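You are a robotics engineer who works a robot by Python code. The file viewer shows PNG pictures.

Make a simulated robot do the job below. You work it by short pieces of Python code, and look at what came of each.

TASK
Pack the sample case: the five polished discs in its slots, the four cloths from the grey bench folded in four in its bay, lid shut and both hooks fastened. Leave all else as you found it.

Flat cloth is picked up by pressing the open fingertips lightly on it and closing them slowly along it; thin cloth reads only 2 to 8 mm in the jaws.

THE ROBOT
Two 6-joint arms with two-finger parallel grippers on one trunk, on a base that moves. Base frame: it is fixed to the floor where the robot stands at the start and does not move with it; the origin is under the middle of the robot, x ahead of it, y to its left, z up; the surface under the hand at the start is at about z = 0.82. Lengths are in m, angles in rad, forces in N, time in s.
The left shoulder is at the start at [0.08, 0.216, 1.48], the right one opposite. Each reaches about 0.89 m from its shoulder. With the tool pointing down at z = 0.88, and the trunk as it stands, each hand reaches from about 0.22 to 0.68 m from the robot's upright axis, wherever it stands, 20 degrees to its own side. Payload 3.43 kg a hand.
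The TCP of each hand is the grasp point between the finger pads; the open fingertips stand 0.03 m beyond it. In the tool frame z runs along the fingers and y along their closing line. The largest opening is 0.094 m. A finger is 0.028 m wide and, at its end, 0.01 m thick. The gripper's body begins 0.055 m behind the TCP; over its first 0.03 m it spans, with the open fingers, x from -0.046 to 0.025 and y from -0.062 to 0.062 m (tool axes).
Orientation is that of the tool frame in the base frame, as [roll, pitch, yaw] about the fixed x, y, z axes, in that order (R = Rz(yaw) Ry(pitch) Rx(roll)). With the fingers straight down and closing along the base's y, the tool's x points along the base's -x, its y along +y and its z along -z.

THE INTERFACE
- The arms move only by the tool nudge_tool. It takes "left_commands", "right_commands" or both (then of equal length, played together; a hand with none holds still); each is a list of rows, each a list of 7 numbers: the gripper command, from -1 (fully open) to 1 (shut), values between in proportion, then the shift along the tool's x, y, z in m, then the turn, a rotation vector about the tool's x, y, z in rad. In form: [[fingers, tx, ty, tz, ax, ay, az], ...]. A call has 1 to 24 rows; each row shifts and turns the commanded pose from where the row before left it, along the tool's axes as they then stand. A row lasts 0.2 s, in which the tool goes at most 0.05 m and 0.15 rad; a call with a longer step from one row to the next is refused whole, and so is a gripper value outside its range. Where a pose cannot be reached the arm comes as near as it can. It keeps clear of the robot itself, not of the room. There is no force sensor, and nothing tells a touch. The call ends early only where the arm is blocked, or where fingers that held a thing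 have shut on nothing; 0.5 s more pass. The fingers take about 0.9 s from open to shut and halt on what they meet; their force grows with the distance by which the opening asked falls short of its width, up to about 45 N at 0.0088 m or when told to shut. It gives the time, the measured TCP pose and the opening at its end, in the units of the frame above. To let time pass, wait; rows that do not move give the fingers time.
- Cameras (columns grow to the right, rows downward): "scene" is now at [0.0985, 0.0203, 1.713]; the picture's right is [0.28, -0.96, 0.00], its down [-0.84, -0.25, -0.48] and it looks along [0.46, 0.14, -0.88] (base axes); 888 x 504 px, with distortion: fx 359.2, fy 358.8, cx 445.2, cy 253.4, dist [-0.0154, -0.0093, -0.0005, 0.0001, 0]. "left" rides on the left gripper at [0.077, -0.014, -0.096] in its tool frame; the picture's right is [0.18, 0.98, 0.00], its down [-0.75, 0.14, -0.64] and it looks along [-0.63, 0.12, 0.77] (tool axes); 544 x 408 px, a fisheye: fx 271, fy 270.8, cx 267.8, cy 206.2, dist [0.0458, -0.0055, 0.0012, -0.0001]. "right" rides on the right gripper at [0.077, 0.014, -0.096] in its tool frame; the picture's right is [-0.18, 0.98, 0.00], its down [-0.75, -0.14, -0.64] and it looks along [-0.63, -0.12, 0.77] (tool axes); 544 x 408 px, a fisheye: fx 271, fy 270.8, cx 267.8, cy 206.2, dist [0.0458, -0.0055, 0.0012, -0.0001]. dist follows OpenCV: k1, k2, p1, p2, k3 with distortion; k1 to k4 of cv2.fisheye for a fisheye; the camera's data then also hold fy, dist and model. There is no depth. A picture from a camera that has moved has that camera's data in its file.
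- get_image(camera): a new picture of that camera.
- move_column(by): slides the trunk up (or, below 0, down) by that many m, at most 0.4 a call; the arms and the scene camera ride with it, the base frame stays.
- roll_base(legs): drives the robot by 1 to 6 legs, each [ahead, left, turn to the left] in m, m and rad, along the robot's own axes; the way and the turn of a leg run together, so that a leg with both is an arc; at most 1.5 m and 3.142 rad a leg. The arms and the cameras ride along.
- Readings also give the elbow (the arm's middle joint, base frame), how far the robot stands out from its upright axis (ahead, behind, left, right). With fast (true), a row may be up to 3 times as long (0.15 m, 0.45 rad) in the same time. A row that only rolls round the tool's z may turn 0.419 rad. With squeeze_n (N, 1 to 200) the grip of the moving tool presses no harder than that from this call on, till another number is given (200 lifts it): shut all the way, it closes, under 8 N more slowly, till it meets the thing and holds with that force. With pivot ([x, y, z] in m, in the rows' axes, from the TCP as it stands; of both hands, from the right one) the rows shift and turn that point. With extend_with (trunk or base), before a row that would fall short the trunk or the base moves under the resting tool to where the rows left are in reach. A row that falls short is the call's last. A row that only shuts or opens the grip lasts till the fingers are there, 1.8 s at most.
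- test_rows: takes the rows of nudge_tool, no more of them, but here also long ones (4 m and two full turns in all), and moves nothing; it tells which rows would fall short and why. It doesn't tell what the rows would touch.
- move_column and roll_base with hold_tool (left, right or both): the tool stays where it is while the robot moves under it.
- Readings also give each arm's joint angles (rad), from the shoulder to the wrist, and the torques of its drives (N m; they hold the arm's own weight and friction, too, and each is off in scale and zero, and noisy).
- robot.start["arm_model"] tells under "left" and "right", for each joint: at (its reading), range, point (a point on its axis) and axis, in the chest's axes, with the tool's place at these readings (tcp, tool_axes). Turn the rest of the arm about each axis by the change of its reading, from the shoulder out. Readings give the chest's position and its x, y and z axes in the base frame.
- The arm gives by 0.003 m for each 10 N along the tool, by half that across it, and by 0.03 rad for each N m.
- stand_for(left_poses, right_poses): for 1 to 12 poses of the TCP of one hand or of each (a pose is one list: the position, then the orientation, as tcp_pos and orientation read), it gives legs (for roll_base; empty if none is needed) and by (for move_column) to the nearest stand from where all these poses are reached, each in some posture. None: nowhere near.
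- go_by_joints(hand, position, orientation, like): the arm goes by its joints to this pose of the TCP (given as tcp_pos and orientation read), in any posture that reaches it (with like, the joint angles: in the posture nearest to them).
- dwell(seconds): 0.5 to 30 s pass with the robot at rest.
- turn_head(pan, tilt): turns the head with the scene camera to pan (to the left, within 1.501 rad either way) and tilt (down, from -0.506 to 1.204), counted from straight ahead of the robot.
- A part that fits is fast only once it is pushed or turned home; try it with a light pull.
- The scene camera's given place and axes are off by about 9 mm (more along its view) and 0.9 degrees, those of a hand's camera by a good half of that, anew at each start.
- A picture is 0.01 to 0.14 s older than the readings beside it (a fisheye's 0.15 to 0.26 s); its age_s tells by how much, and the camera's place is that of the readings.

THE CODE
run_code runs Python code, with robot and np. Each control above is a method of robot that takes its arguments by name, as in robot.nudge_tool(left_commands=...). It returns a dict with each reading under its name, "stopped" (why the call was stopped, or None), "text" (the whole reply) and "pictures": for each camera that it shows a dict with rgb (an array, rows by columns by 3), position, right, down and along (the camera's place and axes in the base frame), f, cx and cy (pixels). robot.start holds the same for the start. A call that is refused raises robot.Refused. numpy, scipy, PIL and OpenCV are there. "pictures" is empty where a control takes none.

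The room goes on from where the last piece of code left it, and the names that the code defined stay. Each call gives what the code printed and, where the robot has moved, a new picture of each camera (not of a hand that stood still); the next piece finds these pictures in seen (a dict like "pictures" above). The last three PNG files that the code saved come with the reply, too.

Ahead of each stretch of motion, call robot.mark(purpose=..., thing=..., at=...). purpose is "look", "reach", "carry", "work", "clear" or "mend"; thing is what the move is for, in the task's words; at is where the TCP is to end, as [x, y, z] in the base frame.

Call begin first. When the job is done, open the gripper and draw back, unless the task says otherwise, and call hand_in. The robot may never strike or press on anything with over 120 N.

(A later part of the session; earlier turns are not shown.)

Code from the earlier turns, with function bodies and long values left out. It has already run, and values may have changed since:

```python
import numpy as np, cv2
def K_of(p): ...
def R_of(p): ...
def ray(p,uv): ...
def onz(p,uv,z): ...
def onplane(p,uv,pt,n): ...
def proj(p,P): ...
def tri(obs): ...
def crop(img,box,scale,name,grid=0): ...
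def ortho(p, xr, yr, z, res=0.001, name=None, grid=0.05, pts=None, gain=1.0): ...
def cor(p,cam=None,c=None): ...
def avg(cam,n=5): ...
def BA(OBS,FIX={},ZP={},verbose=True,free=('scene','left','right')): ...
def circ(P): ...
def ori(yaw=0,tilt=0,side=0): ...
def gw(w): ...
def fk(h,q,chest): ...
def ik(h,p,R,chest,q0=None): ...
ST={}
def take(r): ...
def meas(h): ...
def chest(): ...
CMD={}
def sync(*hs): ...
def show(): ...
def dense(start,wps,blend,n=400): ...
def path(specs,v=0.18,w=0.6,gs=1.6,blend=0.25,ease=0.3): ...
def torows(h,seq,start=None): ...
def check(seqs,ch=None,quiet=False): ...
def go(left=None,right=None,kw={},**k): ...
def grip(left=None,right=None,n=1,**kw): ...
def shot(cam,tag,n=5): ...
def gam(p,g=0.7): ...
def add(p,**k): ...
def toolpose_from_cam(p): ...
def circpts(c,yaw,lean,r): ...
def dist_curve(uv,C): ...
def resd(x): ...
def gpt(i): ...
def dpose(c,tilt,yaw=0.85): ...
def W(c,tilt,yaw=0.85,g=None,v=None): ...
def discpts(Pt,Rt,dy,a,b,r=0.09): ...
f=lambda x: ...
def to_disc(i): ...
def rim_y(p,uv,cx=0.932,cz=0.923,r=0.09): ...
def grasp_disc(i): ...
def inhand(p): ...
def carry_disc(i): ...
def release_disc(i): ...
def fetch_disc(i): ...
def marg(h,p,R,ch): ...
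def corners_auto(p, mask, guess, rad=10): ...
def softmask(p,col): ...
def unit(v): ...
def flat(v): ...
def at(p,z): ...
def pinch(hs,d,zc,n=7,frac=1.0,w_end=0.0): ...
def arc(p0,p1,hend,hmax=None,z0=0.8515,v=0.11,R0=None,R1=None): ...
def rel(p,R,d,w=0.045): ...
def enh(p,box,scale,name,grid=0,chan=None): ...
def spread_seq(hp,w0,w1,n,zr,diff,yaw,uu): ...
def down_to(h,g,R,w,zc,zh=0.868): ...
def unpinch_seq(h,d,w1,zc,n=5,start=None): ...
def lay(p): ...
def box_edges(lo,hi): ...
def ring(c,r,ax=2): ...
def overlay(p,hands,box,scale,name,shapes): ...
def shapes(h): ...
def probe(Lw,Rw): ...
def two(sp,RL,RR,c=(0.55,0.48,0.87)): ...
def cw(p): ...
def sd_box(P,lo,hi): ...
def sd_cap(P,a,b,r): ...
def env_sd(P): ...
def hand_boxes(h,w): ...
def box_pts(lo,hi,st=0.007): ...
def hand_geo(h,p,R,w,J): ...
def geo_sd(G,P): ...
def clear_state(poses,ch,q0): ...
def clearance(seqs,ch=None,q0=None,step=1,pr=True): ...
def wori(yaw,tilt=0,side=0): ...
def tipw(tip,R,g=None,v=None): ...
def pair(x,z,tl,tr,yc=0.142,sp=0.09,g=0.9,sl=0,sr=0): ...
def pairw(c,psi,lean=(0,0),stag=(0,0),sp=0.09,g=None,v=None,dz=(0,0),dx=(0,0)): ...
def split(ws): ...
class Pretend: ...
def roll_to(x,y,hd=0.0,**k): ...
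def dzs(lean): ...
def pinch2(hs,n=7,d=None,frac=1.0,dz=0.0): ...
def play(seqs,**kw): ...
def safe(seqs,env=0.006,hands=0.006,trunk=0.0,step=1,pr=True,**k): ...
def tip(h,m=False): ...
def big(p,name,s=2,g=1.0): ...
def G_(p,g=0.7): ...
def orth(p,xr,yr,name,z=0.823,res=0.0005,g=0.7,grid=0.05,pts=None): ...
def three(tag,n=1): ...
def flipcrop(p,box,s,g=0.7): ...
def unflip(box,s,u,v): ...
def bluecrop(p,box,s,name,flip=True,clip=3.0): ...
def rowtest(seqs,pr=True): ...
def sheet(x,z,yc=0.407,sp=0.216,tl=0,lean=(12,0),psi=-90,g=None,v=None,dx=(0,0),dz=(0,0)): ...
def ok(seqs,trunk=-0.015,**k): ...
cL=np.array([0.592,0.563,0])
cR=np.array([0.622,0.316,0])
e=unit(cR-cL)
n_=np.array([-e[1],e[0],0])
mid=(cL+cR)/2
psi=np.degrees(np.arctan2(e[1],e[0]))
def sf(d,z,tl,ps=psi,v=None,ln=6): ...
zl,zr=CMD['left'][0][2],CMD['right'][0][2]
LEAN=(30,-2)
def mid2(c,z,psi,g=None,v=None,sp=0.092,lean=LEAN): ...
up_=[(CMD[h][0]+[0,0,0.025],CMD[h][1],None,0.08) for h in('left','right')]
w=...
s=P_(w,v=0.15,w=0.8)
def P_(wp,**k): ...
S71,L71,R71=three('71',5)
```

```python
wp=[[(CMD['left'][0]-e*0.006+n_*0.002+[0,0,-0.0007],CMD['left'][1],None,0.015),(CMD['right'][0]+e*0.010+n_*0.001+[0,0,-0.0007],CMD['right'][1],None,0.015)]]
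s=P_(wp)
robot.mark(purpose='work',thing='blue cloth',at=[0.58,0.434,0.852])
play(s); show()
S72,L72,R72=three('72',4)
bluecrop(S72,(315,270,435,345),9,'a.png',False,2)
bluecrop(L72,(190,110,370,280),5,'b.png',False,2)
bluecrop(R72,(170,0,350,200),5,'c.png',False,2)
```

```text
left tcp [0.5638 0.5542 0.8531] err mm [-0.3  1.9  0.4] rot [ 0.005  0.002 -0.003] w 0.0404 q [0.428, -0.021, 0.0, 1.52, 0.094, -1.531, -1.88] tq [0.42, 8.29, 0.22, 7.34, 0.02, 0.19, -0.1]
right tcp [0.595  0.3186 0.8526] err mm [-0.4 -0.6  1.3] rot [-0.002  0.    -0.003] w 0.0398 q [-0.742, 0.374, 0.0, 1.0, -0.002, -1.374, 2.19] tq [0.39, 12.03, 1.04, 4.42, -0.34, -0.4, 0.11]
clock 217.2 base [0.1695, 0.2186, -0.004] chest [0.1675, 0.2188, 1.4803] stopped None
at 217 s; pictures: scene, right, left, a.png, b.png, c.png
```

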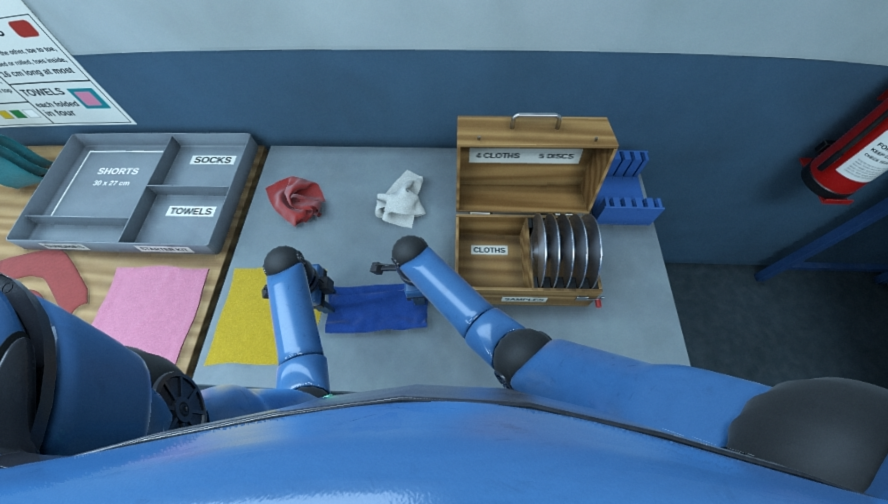

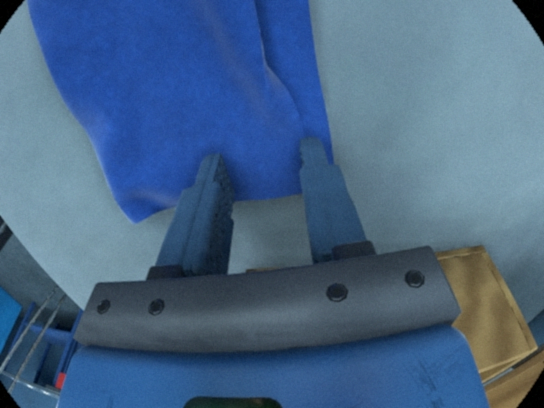

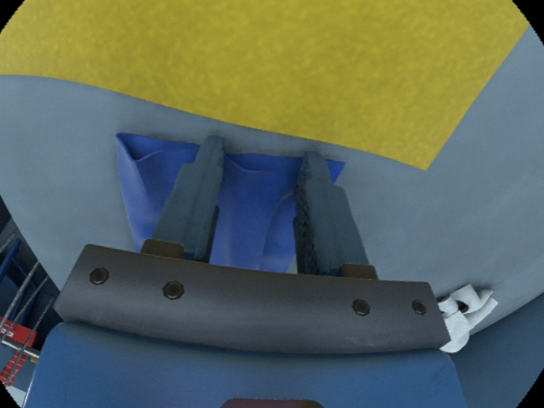

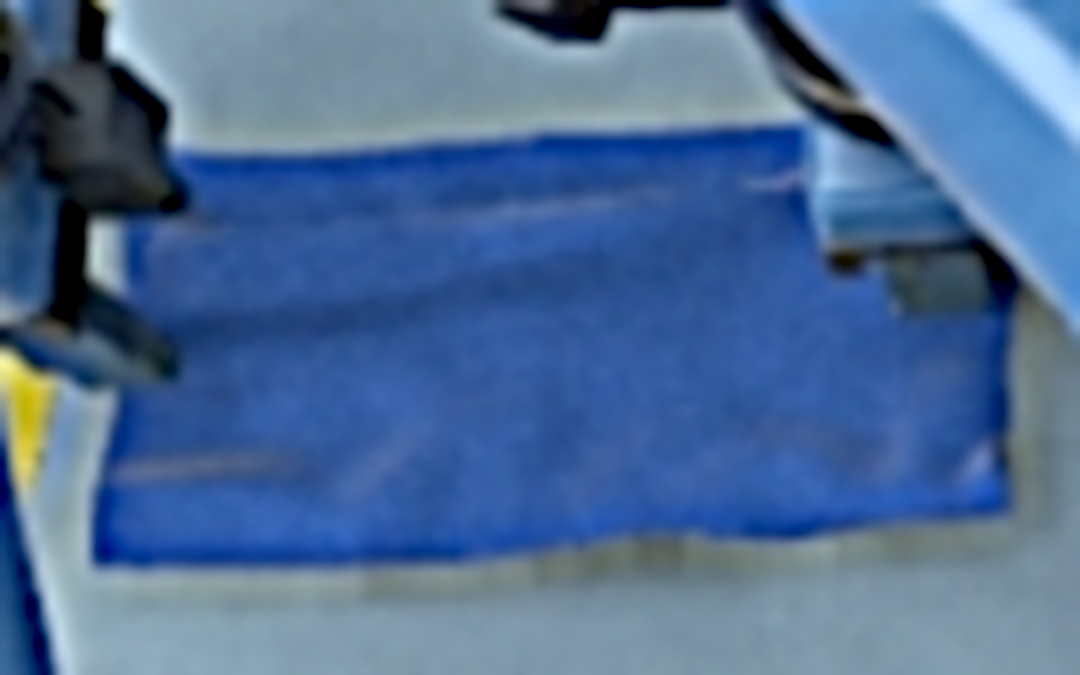

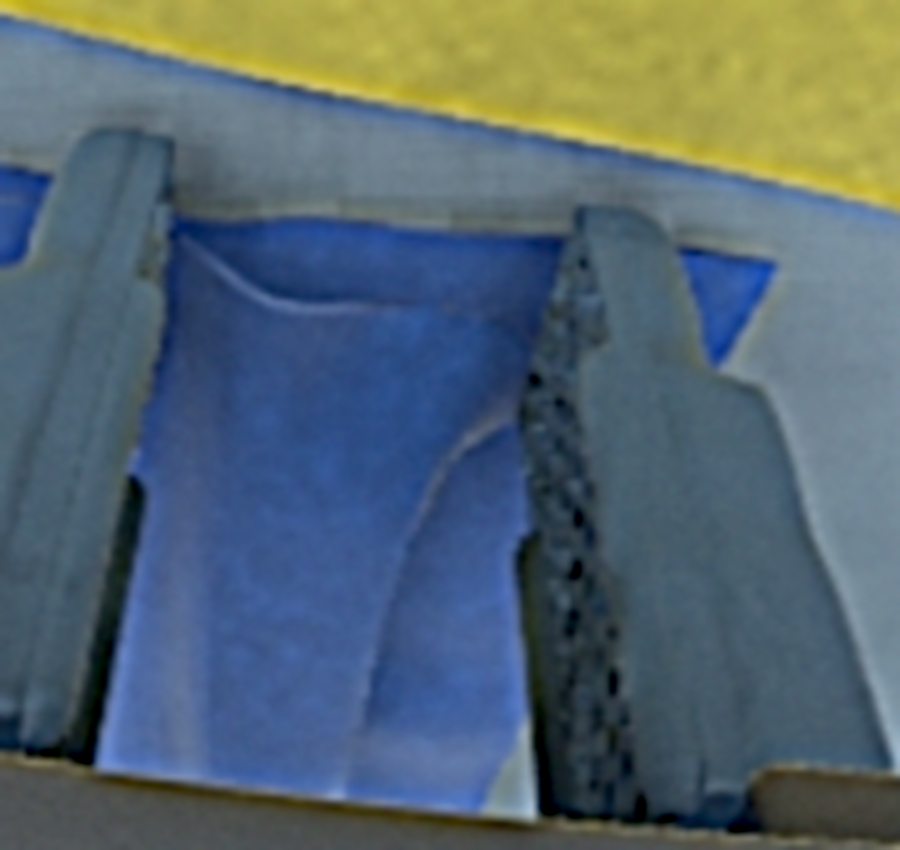

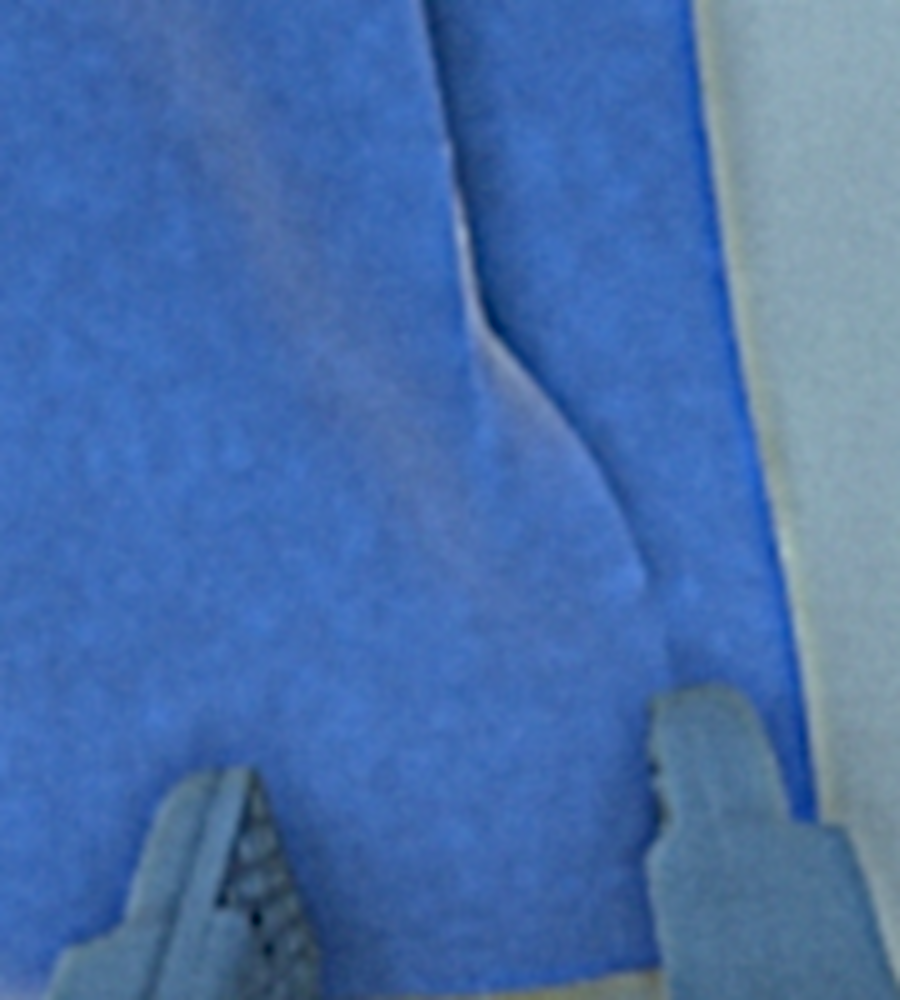

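```python
up_=[(CMD[h][0]+[0,0,0.025],CMD[h][1],None,0.08) for h in('left','right')]
wp=[up_,[tipw((0.515,0.50,0.866),ori(-40,20),gw(0.06)),tipw((0.605,0.36,0.866),ori(-38,-2),gw(0.06))],mid2((0.541,0.423),0.85,4,gw(0.08))]
s=P_(wp,v=0.15,w=0.8)
if ok(s):
    robot.mark(purpose='reach',thing='blue cloth midline',at=[0.54,0.423,0.88])
    play(s); show()
    S73,L73,R73=three('73',3)
    orth(S73,(0.40,0.72),(0.24,0.60),'a.png',res=0.0004,z=0.822)
    orth(L73,(0.40,0.72),(0.24,0.60),'b.png',res=0.0004,z=0.822)
    orth(R73,(0.40,0.72),(0.24,0.60),'c.png',res=0.0004,z=0.822)
```

```text
n=13 left:joint 0.408 J5@2; left:env 0.132 finB-hookL@12; left:trunk 0.044 fore@9; right:joint 0.481 J3@12; right:env 0.034 plug-hookL@0; right:trunk 0.057 fore@2; hands 0.008 r.cam-l.plug@10
left hand would fall short: row 8, 9, 10, 11, 12, 13 (row 8: the arm would meet the robot's body; short by 0.013 m and 0.105 rad; another posture of the arm reaches the last pose; with extend_with the robot looks for a place from which the rows are in reach)
at 217 s; pictures: scene
```

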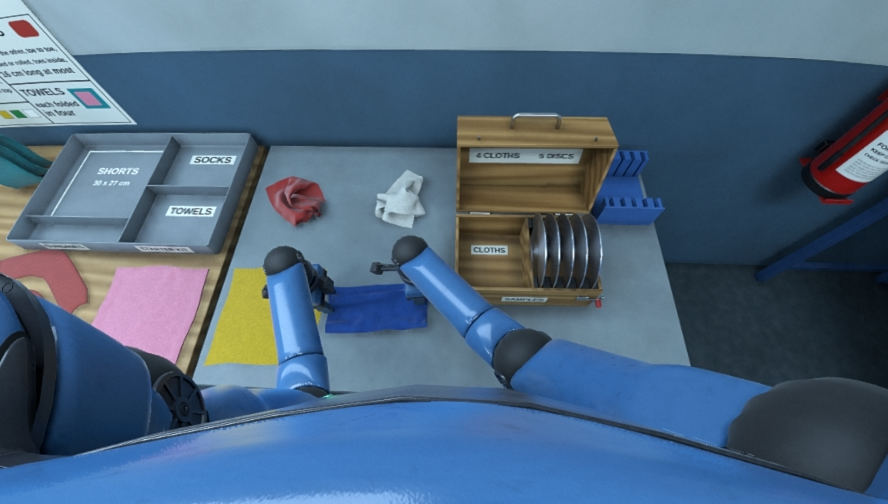

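```python
for m1,m2 in[(((0.51,0.49,0.866),ori(-45,8)),((0.495,0.44,0.862),ori(-15,17))),(((0.50,0.48,0.866),ori(-40,6)),((0.49,0.43,0.862),ori(-8,18)))]:
    wp=[up_,[tipw(m1[0],m1[1],gw(0.055)),tipw((0.615,0.335,0.866),ori(-45,-2),gw(0.055))],[tipw(m2[0],m2[1],gw(0.07)),tipw((0.612,0.385,0.862),ori(-14,-3),gw(0.07))],mid2((0.541,0.423),0.85,4,gw(0.08))]
    s=P_(wp,v=0.15,w=0.8); print(ok(s))
```

```text
n=13 left:joint 0.403 J5@2; left:env 0.132 finB-hookL@12; left:trunk 0.057 fore@9; right:joint 0.481 J3@12; right:env 0.034 plug-hookL@0; right:trunk 0.057 fore@1; hands 0.010 r.cam-l.plug@12
True
n=14 left:joint 0.403 J5@2; left:env 0.132 finB-hookL@13; left:trunk 0.060 fore@10; right:joint 0.481 J3@13; right:env 0.034 plug-hookL@0; right:trunk 0.057 fore@1; hands 0.010 r.cam-l.plug@13
True
at 217 s; pictures: scene
```

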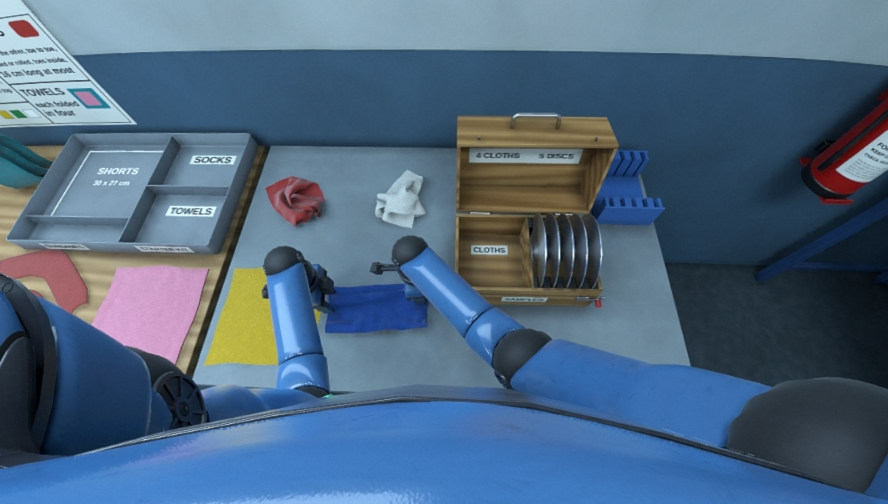

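```python
m1,m2=((0.51,0.49,0.866),ori(-45,8)),((0.495,0.44,0.862),ori(-15,17))
wp=[up_,[tipw(m1[0],m1[1],gw(0.055)),tipw((0.615,0.335,0.866),ori(-45,-2),gw(0.055))],[tipw(m2[0],m2[1],gw(0.07)),tipw((0.612,0.385,0.862),ori(-14,-3),gw(0.07))],mid2((0.541,0.423),0.85,4,gw(0.08))]
s=P_(wp,v=0.15,w=0.8)
robot.mark(purpose='reach',thing='blue cloth midline',at=[0.54,0.423,0.88])
play(s); show()
S73,L73,R73=three('73',3)
orth(S73,(0.40,0.72),(0.24,0.60),'a.png',res=0.0004,z=0.822)
orth(L73,(0.40,0.72),(0.24,0.60),'b.png',res=0.0004,z=0.822)
orth(R73,(0.40,0.72),(0.24,0.60),'c.png',res=0.0004,z=0.822)
```

```text
Traceback (most recent call last):
  File "code100", line 6, in <module>
    play(s); show()
    ~~~~^^^
Refused: row 4 steps farther than a row can; nothing moved
at 217 s; pictures: scene
```

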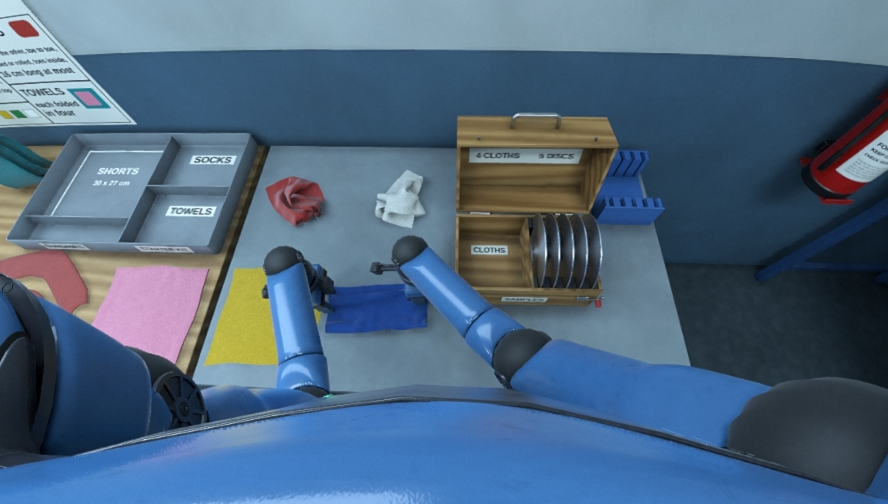

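```python
s=P_(wp,v=0.15,w=0.72)
play(s); show()
S73,L73,R73=three('73',3)
orth(S73,(0.40,0.72),(0.24,0.60),'a.png',res=0.0004,z=0.822)
orth(L73,(0.40,0.72),(0.24,0.60),'b.png',res=0.0004,z=0.822)
orth(R73,(0.40,0.72),(0.24,0.60),'c.png',res=0.0004,z=0.822)
```

```text
left tcp [0.4806 0.421  0.8824] err mm [ 0.5  2.3 -0.1] rot [-0.     0.006 -0.   ] w 0.0785 q [-0.148, -0.595, 0.0, 1.967, -0.145, -0.869, 0.288] tq [0.61, -1.97, 0.21, 7.5, -0.06, 0.66, -0.09]
right tcp [0.5872 0.4245 0.8789] err mm [-0.7 -1.8 -1.5] rot [-0.007  0.005 -0.003] w 0.0788 q [-0.888, 0.707, 0.0, 0.51, 0.024, -1.248, 0.808] tq [0.51, 18.98, 0.69, 5.12, 0.14, -0.36, 0.23]
clock 220.8 base [0.1695, 0.2186, -0.004] chest [0.1682, 0.2186, 1.4803] stopped None
at 221 s; pictures: scene, right, left, a.png, b.png, c.png
```

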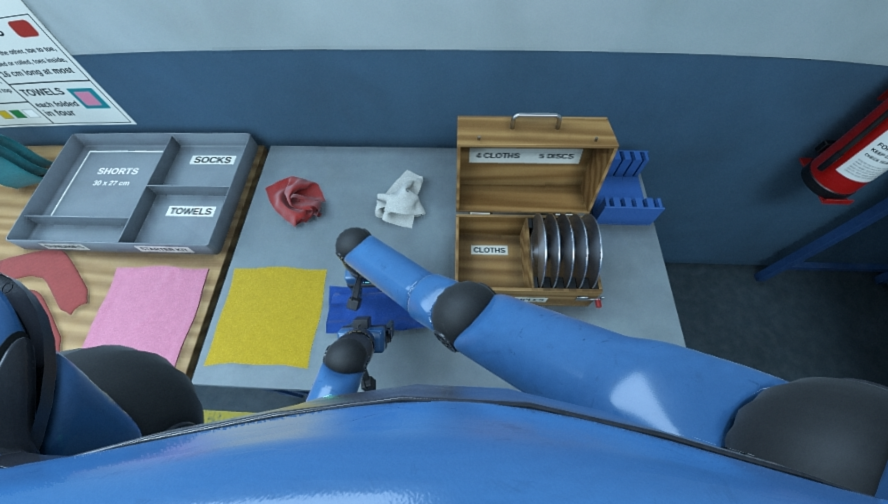

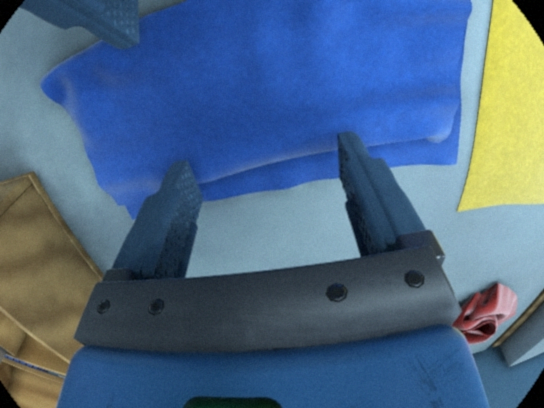

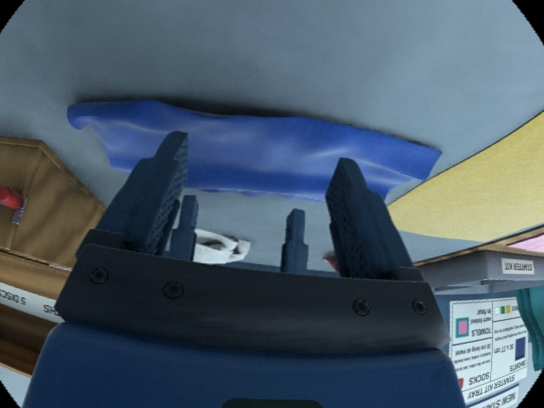

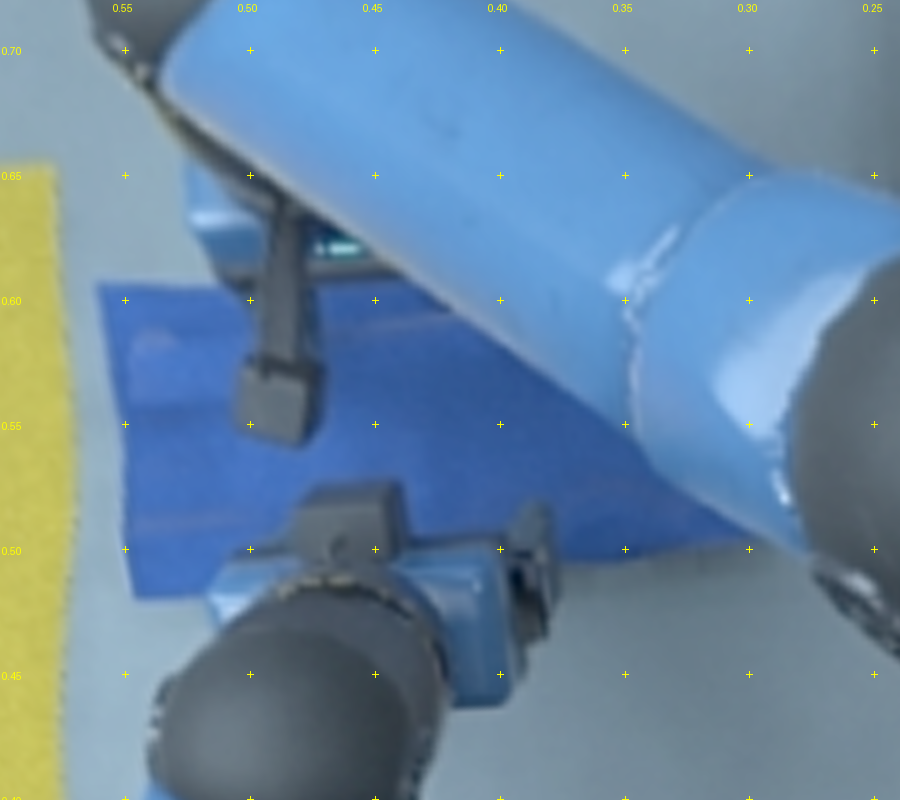

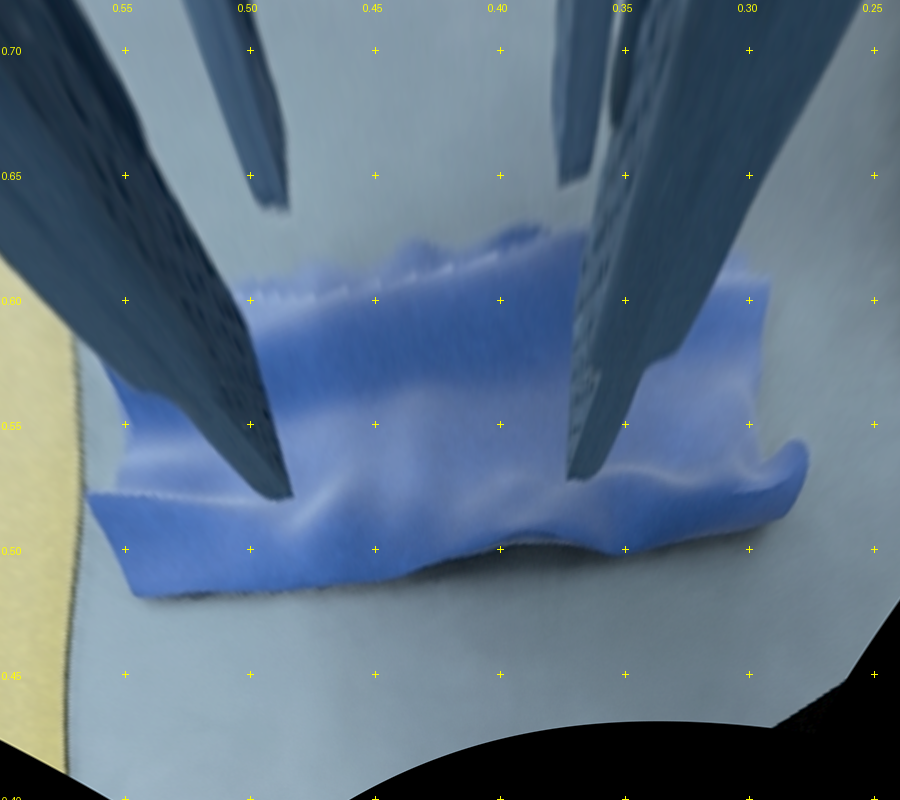

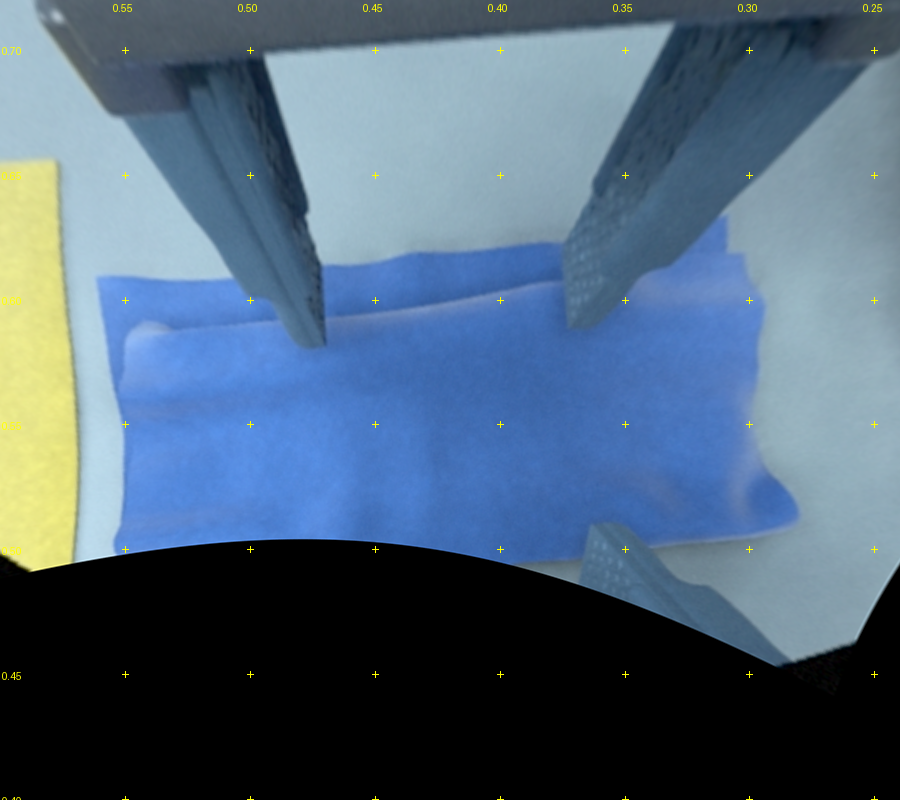

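```python
q0={h:np.array(ST[h+'_joint angles']) for h in('left','right')}
def ev(pp,g=1.0,q=None,ch=None):
    o,qs=clear_state({'left':(pp[0][0],pp[0][1],g),'right':(pp[1][0],pp[1][1],g)},ch or chest(),q or qb)
    return o,qs
qb={'left':np.array([-0.6,0.3,0,1.2,0,-1.4,-1.0]),'right':np.array([-0.3,0.3,0,1.2,0,-1.4,1.8])}
def summ(o): 
    return min(o['left:env'][0],o['right:env'][0],o['hands'][0],o['left:ik'][0],o['right:ik'][0],o['left:joint'][0]/8,o['right:joint'][0]/8)
import itertools,time
t0=time.time()
for nm,(x,z,g) in {'end':(0.66,0.85,1.0),'rel':(0.62,0.85,gw(0.02)),'touch':(0.745,0.92,1.0)}.items():
    res=[]
    for yc,l0,l1,st in itertools.product((0.132,0.14),(5,12,18),(0,6),[(25,-5),(18,-10),(12,-20),(30,5),(-10,20),(-5,25),(0,30),(20,20)]):
        o,_=ev(pairw((x,yc,z),-89,lean=(l0,l1),stag=st,sp=0.088),g); res.append((round(summ(o),4),yc,l0,l1,st,{k:(round(v[0],3),str(v[1])) for k,v in o.items() if k in('left:env','right:env','hands')}))
    res.sort(key=lambda a:-a[0]); print(nm,time.time()-t0)
    for a in res[:9]: print('  ',a)
```

```text
end 1.4010188579559326
   (np.float64(0.0068), 0.132, 5, 6, (12, -20), {'left:env': (np.float64(0.012), 'body-front'), 'right:env': (np.float64(0.013), 'plug-slots'), 'hands': (np.float64(0.007), 'r.cam-l.body')})
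   (np.float64(0.004), 0.132, 5, 0, (12, -20), {'left:env': (np.float64(0.012), 'body-front'), 'right:env': (np.float64(0.004), 'plug-discs'), 'hands': (np.float64(0.013), 'r.cam-l.body')})
   (np.float64(0.0038), 0.14, 5, 0, (12, -20), {'left:env': (np.float64(0.004), 'body-leftwall'), 'right:env': (np.float64(0.009), 'plug-slots'), 'hands': (np.float64(0.013), 'r.cam-l.body')})
   (np.float64(0.0038), 0.14, 5, 6, (12, -20), {'left:env': (np.float64(0.004), 'body-leftwall'), 'right:env': (np.float64(0.017), 'tipA-floor'), 'hands': (np.float64(0.007), 'r.cam-l.body')})
   (np.float64(0.0025), 0.14, 5, 0, (18, -10), {'left:env': (np.float64(0.002), 'body-front'), 'right:env': (np.float64(0.012), 'plug-discs'), 'hands': (np.float64(0.005), 'r.cam-l.body')})
   (np.float64(0.0023), 0.132, 5, 0, (18, -10), {'left:env': (np.float64(0.002), 'body-front'), 'right:env': (np.float64(0.004), 'plug-discs'), 'hands': (np.float64(0.005), 'r.cam-l.body')})
   (np.float64(0.0018), 0.132, 12, 0, (12, -20), {'left:env': (np.float64(0.002), 'body-leftwall'), 'right:env': (np.float64(0.004), 'plug-discs'), 'hands': (np.float64(0.013), 'r.cam-l.body')})
   (np.float64(0.0018), 0.132, 12, 6, (12, -20), {'left:env': (np.float64(0.002), 'body-leftwall'), 'right:env': (np.float64(0.013), 'plug-slots'), 'hands': (np.float64(0.007), 'r.cam-l.body')})
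   (np.float64(0.0003), 0.132, 5, 6, (18, -10), {'left:env': (np.float64(0.002), 'body-front'), 'right:env': (np.float64(0.014), 'plug-discs'), 'hands': (np.float64(0.0), 'r.cam-l.body')})
rel 2.8323001861572266
   (np.float64(-0.0029), 0.14, 5, 0, (12, -20), {'left:env': (np.float64(-0.003), 'finB-front'), 'right:env': (np.float64(0.009), 'plug-slots'), 'hands': (np.float64(0.013), 'r.cam-l.body')})
   (np.float64(-0.0029), 0.14, 5, 6, (12, -20), {'left:env': (np.float64(-0.003), 'finB-front'), 'right:env': (np.float64(0.014), 'tipA-floor'), 'hands': (np.float64(0.007), 'r.cam-l.body')})
   (np.float64(-0.003), 0.14, 18, 0, (12, -20), {'left:env': (np.float64(-0.003), 'finB-front'), 'right:env': (np.float64(0.009), 'plug-slots'), 'hands': (np.float64(0.013), 'r.cam-l.body')})
   (np.float64(-0.003), 0.14, 18, 6, (12, -20), {'left:env': (np.float64(-0.003), 'finB-front'), 'right:env': (np.float64(0.014), 'tipA-floor'), 'hands': (np.float64(0.007), 'r.cam-l.body')})
   (np.float64(-0.0031), 0.132, 5, 0, (12, -20), {'left:env': (np.float64(-0.003), 'finB-front'), 'right:env': (np.float64(0.005), 'plug-discs'), 'hands': (np.float64(0.013), 'r.cam-l.body')})
   (np.float64(-0.0031), 0.132, 5, 6, (12, -20), {'left:env': (np.float64(-0.003), 'finB-front'), 'right:env': (np.float64(0.013), 'plug-slots'), 'hands': (np.float64(0.007), 'r.cam-l.body')})
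   (np.float64(-0.0031), 0.132, 18, 0, (12, -20), {'left:env': (np.float64(-0.003), 'finB-front'), 'right:env': (np.float64(0.005), 'plug-discs'), 'hands': (np.float64(0.013), 'r.cam-l.body')})
   (np.float64(-0.0031), 0.132, 18, 6, (12, -20), {'left:env': (np.float64(-0.003), 'finB-front'), 'right:env': (np.float64(0.013), 'plug-slots'), 'hands': (np.float64(0.007), 'r.cam-l.body')})
   (np.float64(-0.0032), 0.14, 12, 0, (12, -20), {'left:env': (np.float64(-0.003), 'finB-front'), 'right:env': (np.float64(0.009), 'plug-slots'), 'hands': (np.float64(0.013), 'r.cam-l.body')})
touch 4.297419548034668
   (np.float64(0.009), 0.132, 5, 0, (25, -5), {'left:env': (np.float64(0.015), 'tipA-back'), 'right:env': (np.float64(0.013), 'plug-discs'), 'hands': (np.float64(0.009), 'r.cam-l.body')})
   (np.float64(0.009), 0.132, 12, 0, (25, -5), {'left:env': (np.float64(0.015), 'tipA-back'), 'right:env': (np.float64(0.013), 'plug-discs'), 'hands': (np.float64(0.009), 'r.cam-l.body')})
   (np.float64(0.009), 0.132, 18, 0, (25, -5), {'left:env': (np.float64(0.014), 'tipA-back'), 'right:env': (np.float64(0.013), 'plug-discs'), 'hands': (np.float64(0.009), 'r.cam-l.body')})
   (np.float64(0.009), 0.14, 5, 0, (25, -5), {'left:env': (np.float64(0.015), 'tipA-back'), 'right:env': (np.float64(0.014), 'tipA-back'), 'hands': (np.float64(0.009), 'r.cam-l.body')})
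   (np.float64(0.009), 0.14, 12, 0, (25, -5), {'left:env': (np.float64(0.014), 'tipA-back'), 'right:env': (np.float64(0.014), 'tipA-back'), 'hands': (np.float64(0.009), 'r.cam-l.body')})
   (np.float64(0.009), 0.14, 18, 0, (25, -5), {'left:env': (np.float64(0.014), 'tipA-back'), 'right:env': (np.float64(0.014), 'tipA-back'), 'hands': (np.float64(0.009), 'r.cam-l.body')})
   (np.float64(0.0036), 0.132, 5, 6, (25, -5), {'left:env': (np.float64(0.015), 'tipA-back'), 'right:env': (np.float64(0.014), 'tipA-back'), 'hands': (np.float64(0.004), 'r.cam-l.body')})
   (np.float64(0.0036), 0.132, 12, 6, (25, -5), {'left:env': (np.float64(0.015), 'tipA-back'), 'right:env': (np.float64(0.014), 'tipA-back'), 'hands': (np.float64(0.004), 'r.cam-l.body')})
   (np.float64(0.0036), 0.132, 18, 6, (25, -5), {'left:env': (np.float64(0.014), 'tipA-back'), 'right:env': (np.float64(0.014), 'tipA-back'), 'hands': (np.float64(0.004), 'r.cam-l.body')})
at 221 s; pictures: none, as the robot has not moved
```

```python
qb0={'left':np.array([-0.7,0.0,0,1.4,0,-1.0,0.6]),'right':np.array([-0.3,0.6,0,0.7,0,-1.3,0.3])}
def dd(o): return {k:(float(round(v[0],3)),str(v[1])) for k,v in o.items() if k in('left:env','right:env','hands','left:joint','right:joint')}
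for nm,(y,z,g,sts) in {'end':(0.15,0.85,1.0,[(-15,-15),(-8,-8),(0,0),(-8,-20),(0,-15)]),'rel':(0.19,0.855,gw(0.02),[(0,0),(5,5),(-5,-5),(5,-8)]),'touch':(0.072,0.92,1.0,[(-20,-20),(-28,-28),(-15,-25)])}.items():
    res=[]
    for xc,ln,st in itertools.product((0.685,0.695,0.705),[(30,-4),(26,-8),(22,-12),(18,-16),(14,-16)],sts):
        o,_=ev(pairw((xc,y,z),1,lean=ln,stag=st,sp=0.088,dz=dzs(ln)),g,qb0); res.append((float(round(summ(o),4)),xc,ln,st,dd(o)))
    res.sort(key=lambda a:-a[0]); print(nm)
    for a in res[:8]: print('  ',a)
```

```text
end
   (0.0038, 0.705, (30, -4), (0, 0), {'left:joint': (0.893, 'J5'), 'left:env': (0.012, 'body-front'), 'right:joint': (0.61, 'J3'), 'right:env': (0.004, 'finB-back'), 'hands': (0.012, 'r.cam-l.plug')})
   (0.0034, 0.695, (30, -4), (0, 0), {'left:joint': (0.88, 'J5'), 'left:env': (0.003, 'body-front'), 'right:joint': (0.615, 'J5'), 'right:env': (0.004, 'plug-lid'), 'hands': (0.012, 'r.cam-l.plug')})
   (0.0017, 0.695, (26, -8), (0, 0), {'left:joint': (0.832, 'J5'), 'left:env': (0.009, 'body-front'), 'right:joint': (0.527, 'J3'), 'right:env': (0.002, 'plug-lid'), 'hands': (0.016, 'r.cam-l.plug')})
   (0.001, 0.705, (30, -4), (-8, -8), {'left:joint': (0.995, 'J5'), 'left:env': (0.008, 'body-front'), 'right:joint': (0.462, 'J3'), 'right:env': (0.001, 'plug-lid'), 'hands': (0.012, 'r.cam-l.plug')})
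   (0.0007, 0.695, (30, -4), (-8, -8), {'left:joint': (0.985, 'J5'), 'left:env': (0.001, 'body-front'), 'right:joint': (0.592, 'J3'), 'right:env': (0.001, 'plug-lid'), 'hands': (0.012, 'r.cam-l.plug')})
   (0.0002, 0.685, (26, -8), (0, 0), {'left:joint': (0.82, 'J5'), 'left:env': (0.001, 'body-front'), 'right:joint': (0.577, 'J5'), 'right:env': (0.0, 'plug-lid'), 'hands': (0.016, 'r.cam-l.plug')})
   (-0.001, 0.685, (26, -8), (-8, -8), {'left:joint': (0.922, 'J5'), 'left:env': (-0.001, 'body-front'), 'right:joint': (0.507, 'J3'), 'right:env': (-0.001, 'plug-lid'), 'hands': (0.016, 'r.cam-l.plug')})
   (-0.001, 0.705, (26, -8), (0, 0), {'left:joint': (0.845, 'J5'), 'left:env': (0.018, 'body-front'), 'right:joint': (0.345, 'J3'), 'right:env': (-0.001, 'finB-back'), 'hands': (0.016, 'r.cam-l.plug')})
rel
   (0.005, 0.695, (26, -8), (5, 5), {'left:joint': (0.763, 'J5'), 'left:env': (0.006, 'finA-leftwall'), 'right:joint': (0.481, 'J3'), 'right:env': (0.005, 'plug-lid'), 'hands': (0.016, 'r.cam-l.plug')})
   (0.0042, 0.695, (30, -4), (5, 5), {'left:joint': (0.815, 'J5'), 'left:env': (0.004, 'body-front'), 'right:joint': (0.645, 'J5'), 'right:env': (0.006, 'finA-leftwall'), 'hands': (0.012, 'r.cam-l.plug')})
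   (0.0041, 0.695, (26, -8), (0, 0), {'left:joint': (0.82, 'J5'), 'left:env': (0.004, 'finA-leftwall'), 'right:joint': (0.371, 'J3'), 'right:env': (0.004, 'finA-leftwall'), 'hands': (0.016, 'r.cam-l.plug')})
   (0.0039, 0.685, (26, -8), (0, 0), {'left:joint': (0.81, 'J5'), 'left:env': (0.004, 'finA-leftwall'), 'right:joint': (0.537, 'J3'), 'right:env': (0.004, 'finA-leftwall'), 'hands': (0.016, 'r.cam-l.plug')})
   (0.0031, 0.705, (30, -4), (5, 5), {'left:joint': (0.827, 'J5'), 'left:env': (0.005, 'body-leftwall'), 'right:joint': (0.575, 'J3'), 'right:env': (0.003, 'finB-back'), 'hands': (0.012, 'r.cam-l.plug')})
   (0.0023, 0.685, (30, -4), (0, 0), {'left:joint': (0.865, 'J5'), 'left:env': (0.002, 'body-front'), 'right:joint': (0.605, 'J5'), 'right:env': (0.004, 'finA-leftwall'), 'hands': (0.012, 'r.cam-l.plug')})
   (0.0023, 0.695, (30, -4), (0, 0), {'left:joint': (0.875, 'J5'), 'left:env': (0.002, 'body-leftwall'), 'right:joint': (0.618, 'J3'), 'right:env': (0.004, 'finA-leftwall'), 'hands': (0.012, 'r.cam-l.plug')})
   (0.0023, 0.705, (30, -4), (0, 0), {'left:joint': (0.886, 'J5'), 'left:env': (0.002, 'body-leftwall'), 'right:joint': (0.497, 'J3'), 'right:env': (0.004, 'finB-back'), 'hands': (0.012, 'r.cam-l.plug')})
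touch
   (0.0061, 0.695, (26, -8), (-28, -28), {'left:joint': (1.014, 'J5'), 'left:env': (0.011, 'tipB-slots'), 'right:joint': (0.29, 'J5'), 'right:env': (0.007, 'fore-lid'), 'hands': (0.006, 'l.fore-r.fore')})
   (0.0049, 0.705, (30, -4), (-28, -28), {'left:joint': (1.053, 'J3'), 'left:env': (0.011, 'tipB-slots'), 'right:joint': (0.332, 'J5'), 'right:env': (0.009, 'tipA-back'), 'hands': (0.005, 'l.fore-r.fore')})
   (0.0018, 0.685, (26, -8), (-28, -28), {'left:joint': (1.009, 'J5'), 'left:env': (0.011, 'tipB-slots'), 'right:joint': (0.257, 'J5'), 'right:env': (0.013, 'tipB-slots'), 'hands': (0.002, 'l.fore-r.fore')})
   (0.0008, 0.685, (22, -12), (-28, -28), {'left:joint': (0.951, 'J5'), 'left:env': (0.012, 'tipB-slots'), 'right:joint': (0.254, 'J5'), 'right:env': (0.001, 'fore-lid'), 'hands': (0.008, 'l.fore-r.fore')})
   (0.0008, 0.695, (30, -4), (-28, -28), {'left:joint': (1.028, 'J3'), 'left:env': (0.011, 'tipB-slots'), 'right:joint': (0.302, 'J5'), 'right:env': (0.013, 'tipB-slots'), 'hands': (0.001, 'l.fore-r.fore')})
   (-0.0023, 0.685, (30, -4), (-28, -28), {'left:joint': (1.003, 'J3'), 'left:env': (0.011, 'tipB-slots'), 'right:joint': (0.275, 'J5'), 'right:env': (0.013, 'tipB-slots'), 'hands': (-0.002, 'l.fore-r.fore')})
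   (-0.0028, 0.705, (26, -8), (-28, -28), {'left:joint': (1.019, 'J5'), 'left:env': (0.011, 'tipB-slots'), 'right:joint': (0.329, 'J5'), 'right:env': (-0.003, 'fore-lid'), 'hands': (0.012, 'l.fore-r.fore')})
   (-0.0067, 0.705, (26, -8), (-20, -20), {'left:joint': (0.9, 'J5'), 'left:env': (0.01, 'tipB-slots'), 'right:joint': (0.305, 'J5'), 'right:env': (-0.0, 'fore-lid'), 'hands': (-0.007, 'l.fore-r.fore')})
at 221 s; pictures: none, as the robot has not moved
```

```python
from scipy.optimize import minimize
SP2=0.09
def optwp(x,z,g,x0,yfix=None,cap=0.012,psi=-89,wl=1.0):
    def mk(v): return pairw((x,yfix if yfix is not None else v[4]/200,z),psi,lean=(v[0],v[1]),stag=(v[2],v[3]),sp=SP2)
    def f(v):
        o,_=ev(mk(v),g)
        c=[o['left:env'][0],o['right:env'][0],o['hands'][0],min(o['left:ik'][0]*3,1),min(o['right:ik'][0]*3,1),o['left:joint'][0]/8,o['right:joint'][0]/8]
        return sum((max(0,cap-a)*1000)**2 for a in c)+wl*0.004*((v[0]-30)**2+(v[1]+2)**2)+0.002*(v[2]-v[3])**2+0.0005*((v[2]-x0[2])**2+(v[3]-x0[3])**2)
    r=minimize(f,x0,method='Nelder-Mead',options=dict(maxfev=260,initial_simplex=np.vstack([x0,np.array(x0)+np.diag([4,3,4,4,1.0])])))
    o,_=ev(mk(r.x),g); print((x,z),np.round(r.x[:4],1),round(r.x[4]/200,3),dd(o)); return r.x
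optwp(0.66,0.855,1.0,[5,3,12,-20,27]);optwp(0.622,0.86,gw(0.016),[5,3,0,-30,27]);optwp(0.705,0.888,1.0,[10,0,20,-12,27]);optwp(0.75,0.92,1.0,[15,0,26,-5,27])
optwp(0.755,0.97,1.0,[25,0,30,10,27],0.138);optwp(0.735,1.02,1.0,[25,0,35,15,27],0.17);optwp(0.68,1.025,1.0,[25,0,35,15,27],0.27)
```

```text
(0.66, 0.855) [  6.3   6.3   9.1 -26.5] 0.131 {'left:joint': (0.678, 'J5'), 'left:env': (0.013, 'body-leftwall'), 'right:joint': (0.325, 'J5'), 'right:env': (0.012, 'plug-discs'), 'hands': (0.012, 'r.cam-l.body')}
(0.622, 0.86) [ 11.6   4.    3.4 -30.5] 0.136 {'left:joint': (0.597, 'J5'), 'left:env': (0.012, 'finB-leftwall'), 'right:joint': (0.173, 'J5'), 'right:env': (0.012, 'plug-slots'), 'hands': (0.012, 'r.cam-l.body')}
(0.705, 0.888) [ 15.8   2.7  18.1 -15. ] 0.138 {'left:joint': (0.817, 'J5'), 'left:env': (0.012, 'finB-leftwall'), 'right:joint': (0.289, 'J5'), 'right:env': (0.012, 'plug-discs'), 'hands': (0.012, 'r.cam-l.body')}
(0.75, 0.92) [ 4.6  3.4 34.5  0.8] 0.118 {'left:joint': (0.934, 'J5'), 'left:env': (0.012, 'tipA-back'), 'right:joint': (0.369, 'J5'), 'right:env': (0.01, 'tipA-back'), 'hands': (0.012, 'r.cam-l.body')}
(0.755, 0.97) [30.1 -2.2 21.1 18.9] 0.134 {'left:joint': (0.748, 'J5'), 'left:env': (0.031, 'body-lid'), 'right:joint': (0.483, 'J5'), 'right:env': (0.031, 'body-discs'), 'hands': (0.012, 'r.cam-l.plug')}
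(0.735, 1.02) [30.1 -2.2 26.1 23.9] 0.134 {'left:joint': (0.645, 'J5'), 'left:env': (0.052, 'tipA-lid'), 'right:joint': (0.407, 'J5'), 'right:env': (0.072, 'tipB-discs'), 'hands': (0.012, 'r.cam-l.plug')}
(0.68, 1.025) [30.1 -2.2 26.1 23.9] 0.134 {'left:joint': (0.495, 'J5'), 'left:env': (0.129, 'tipB-leftwall'), 'right:joint': (0.353, 'J5'), 'right:env': (0.099, 'tipB-leftwall'), 'hands': (0.012, 'r.cam-l.plug')}
at 221 s; pictures: none, as the robot has not moved
```

```python
c2=(0.5495,0.4235); PS=5.5
wp=[mid2(c2,0.83,PS,sp=SP2,v=0.06),mid2(c2,0.8200,PS,sp=SP2,v=0.025)]
s=P_(wp)
if ok(s):
    robot.mark(purpose='reach',thing='blue cloth midline',at=[0.55,0.424,0.85])
    play(s); show()
    robot.mark(purpose='work',thing='blue cloth',at=[0.55,0.424,0.85])
    pinch2(['left','right'],11); show()
    S74,L74,R74=three('74',2)
    big(L74,'a.png',2,0.75); big(R74,'b.png',2,0.85)
    r=take(robot.get_image(camera='left')); print(ST['left_width'],ST['right_width'])
```

```text
n=6 left:joint 0.563 J1@0; left:env 0.129 finB-hookL@2; left:table 0.020 finA@5; right:ik -0.012 @5; right:joint 0.183 J3@5; right:env 0.129 finB-hookL@0; right:table 0.024 finA@5; hands 0.008 r.cam-l.plug@3
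UNSAFE [('right:ik', np.float64(-0.012), '', 5)]
right hand would fall short: row 3, 4, 6 (row 3: the arm is stretched; short by 0.008 m and 0.0 rad; the last pose is in reach with the trunk moved by -0.15 m; with extend_with the robot looks for a place from which the rows are in reach)
at 221 s; pictures: scene
```

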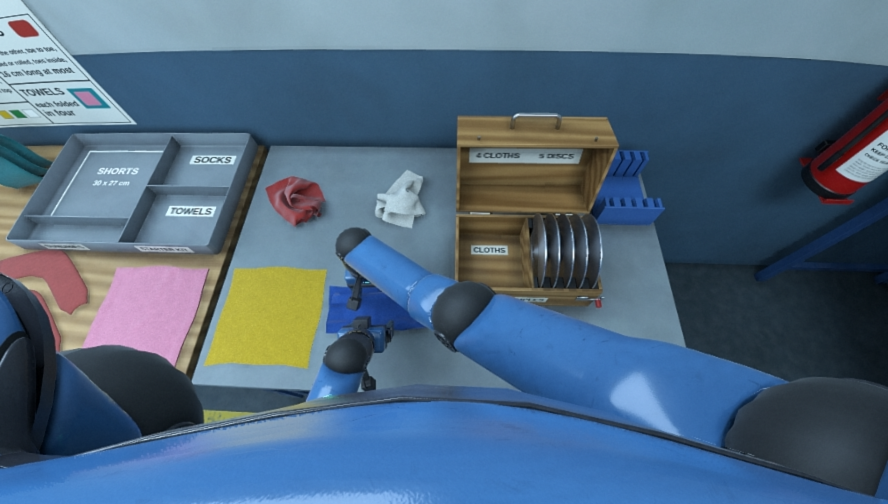

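```python
def bay(x,y,z,lean,stag,g=None,v=None,psi=-89,sp=None): return pairw((x,y,z),psi,lean=lean,stag=stag,sp=sp or SP2,g=g,v=v)
def carry_wps(c2,PS,dzb=0.0):
    return [mid2(c2,0.86,PS,sp=SP2,v=0.06),
      pairw((c2[0]+0.02,c2[1]-0.01,0.94),PS-4,lean=(33,0),stag=(0,0),sp=SP2,v=0.1),
      pairw((0.625,0.375,0.99),-40,lean=(42,-11),stag=(13,12),sp=SP2),
      bay(0.68,0.29,1.025,(31,-2),(25,24),psi=-85),
      bay(0.73,0.165,1.022,(30,-2),(26,23)),
      bay(0.752,0.137,0.975,(29,-2),(24,16),v=0.1)]
def lay_wps(dzb=0.0):
    return [bay(0.748,0.135,0.928+dzb,(21,0),(27,-3),v=0.08),bay(0.705,0.137,0.888+dzb,(15,3),(18,-15),v=0.07),bay(0.66,0.132,0.857+dzb,(7,6),(9,-26),v=0.07)]
for chz in (1.43,1.44):
    ch=chest(); ch[2]=chz
    s=P_([mid2(c2,0.82,PS,sp=SP2,v=0.06)]+[[(a[0],a[1],1.0,a[3]) for a in b] for b in carry_wps(c2,PS)+lay_wps()],v=0.14,w=0.55)
    safe(s,ch=ch,step=2)
```

```text
n=47 left:joint 0.195 J3@14; left:env 0.012 body-leftwall@46; left:table 0.024 finA@2; left:trunk 0.033 fore@12; right:joint 0.075 J5@46; right:env 0.009 plug-discs@40; right:table 0.028 finA@2; right:trunk 0.056 fore@0; hands 0.008 r.cam-l.plug@4
n=47 left:joint 0.225 J3@14; left:env 0.012 body-leftwall@46; left:table 0.024 finA@2; left:trunk 0.038 fore@12; right:joint 0.114 J5@46; right:env 0.009 plug-discs@40; right:table 0.028 finA@2; right:trunk 0.057 fore@0; hands 0.008 r.cam-l.plug@4
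at 221 s; pictures: none, as the robot has not moved
```

```python
rel_wps=lambda dzb=0.0:[bay(0.622,0.136,0.86+dzb,(11,4),(3,-30),g=gw(0.016),v=0.05)]
for bx,by,chz in [(0.168,0.28,1.48),(0.168,0.30,1.48),(0.15,0.30,1.47),(0.13,0.33,1.46),(0.168,0.33,1.48),(0.168,0.36,1.48)]:
    ch=[bx,by,chz,-0.004]
    s=P_([mid2(c2,0.82,PS,sp=SP2,v=0.06)]+[[(a[0],a[1],1.0,a[3]) for a in b] for b in carry_wps(c2,PS)+lay_wps()]+rel_wps(),v=0.14,w=0.55)
    print(ch); safe(s,ch=ch,step=2); print(ik('right',*mid2(c2,0.82,PS,sp=SP2)[1][:2],ch,np.array(ST['right_joint angles']))[:2])
```

```text
[0.168, 0.28, 1.48, -0.004]
n=51 left:joint 0.359 J3@18; left:env 0.012 body-leftwall@46; left:table 0.025 finA@2; left:trunk 0.051 fore@14; right:joint 0.142 J5@50; right:env 0.008 plug-discs@40; right:table 0.028 finA@2; right:trunk 0.056 fore@0; hands 0.008 r.cam-l.plug@6
(array([-0.8019,  0.5429,  0.    ,  0.7122,  0.0236, -1.2819,  0.695 ]), np.float64(4.398998946970116e-12))
[0.168, 0.3, 1.48, -0.004]
n=51 left:joint 0.367 J3@18; left:env 0.012 body-leftwall@46; left:table 0.025 finA@2; left:trunk 0.049 fore@14; right:joint 0.140 J5@50; right:env 0.008 plug-discs@40; right:table 0.028 finA@2; right:trunk 0.056 fore@0; hands 0.008 r.cam-l.plug@6
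(array([-0.7737,  0.4751,  0.    ,  0.8283,  0.0225, -1.3308,  0.6682]), np.float64(7.720484847048186e-10))
[0.15, 0.3, 1.47, -0.004]
n=51 left:joint 0.370 J3@18; left:env 0.012 body-leftwall@46; left:table 0.025 finA@2; left:trunk 0.046 fore@14; right:joint 0.149 J5@50; right:env 0.008 plug-discs@40; right:table 0.028 finA@2; hands 0.008 r.cam-l.plug@6
(array([-0.7491,  0.5165,  0.    ,  0.7919,  0.0217, -1.3364,  0.6438]), np.float64(7.095322826995892e-13))
[0.13, 0.33, 1.46, -0.004]
n=51 left:joint 0.399 J3@18; left:env 0.012 body-leftwall@46; left:table 0.025 finA@2; left:trunk 0.044 fore@14; right:joint 0.177 J5@18; right:env 0.008 plug-discs@40; right:table 0.028 finA@2; hands 0.008 r.cam-l.plug@6
(array([-0.6783,  0.4809,  0.    ,  0.8852,  0.0194, -1.3955,  0.5748]), np.float64(1.1967022161935867e-10))
[0.168, 0.33, 1.48, -0.004]
n=51 left:joint 0.385 J3@18; left:env 0.012 body-leftwall@46; left:table 0.025 finA@2; left:trunk 0.047 fore@16; right:joint 0.143 J5@50; right:env 0.008 plug-discs@40; right:table 0.028 finA@2; right:trunk 0.057 fore@0; hands 0.008 r.cam-l.plug@6
(array([-0.7283,  0.3915,  0.    ,  0.9638,  0.0209, -1.3836,  0.6243]), np.float64(2.0312360882455014e-08))
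[0.168, 0.36, 1.48, -0.004]
n=51 left:joint 0.412 J3@18; left:env 0.012 body-leftwall@46; left:table 0.025 finA@2; left:trunk 0.046 fore@18; right:joint 0.152 J5@50; right:env 0.008 plug-discs@40; right:table 0.028 finA@2; right:trunk 0.058 fore@0; hands 0.007 l.fore-r.fore@46
(array([-0.679 ,  0.3211,  0.    ,  1.0714,  0.0194, -1.4219,  0.576 ]), np.float64(7.289078564542159e-14))
at 221 s; pictures: none, as the robot has not moved
```

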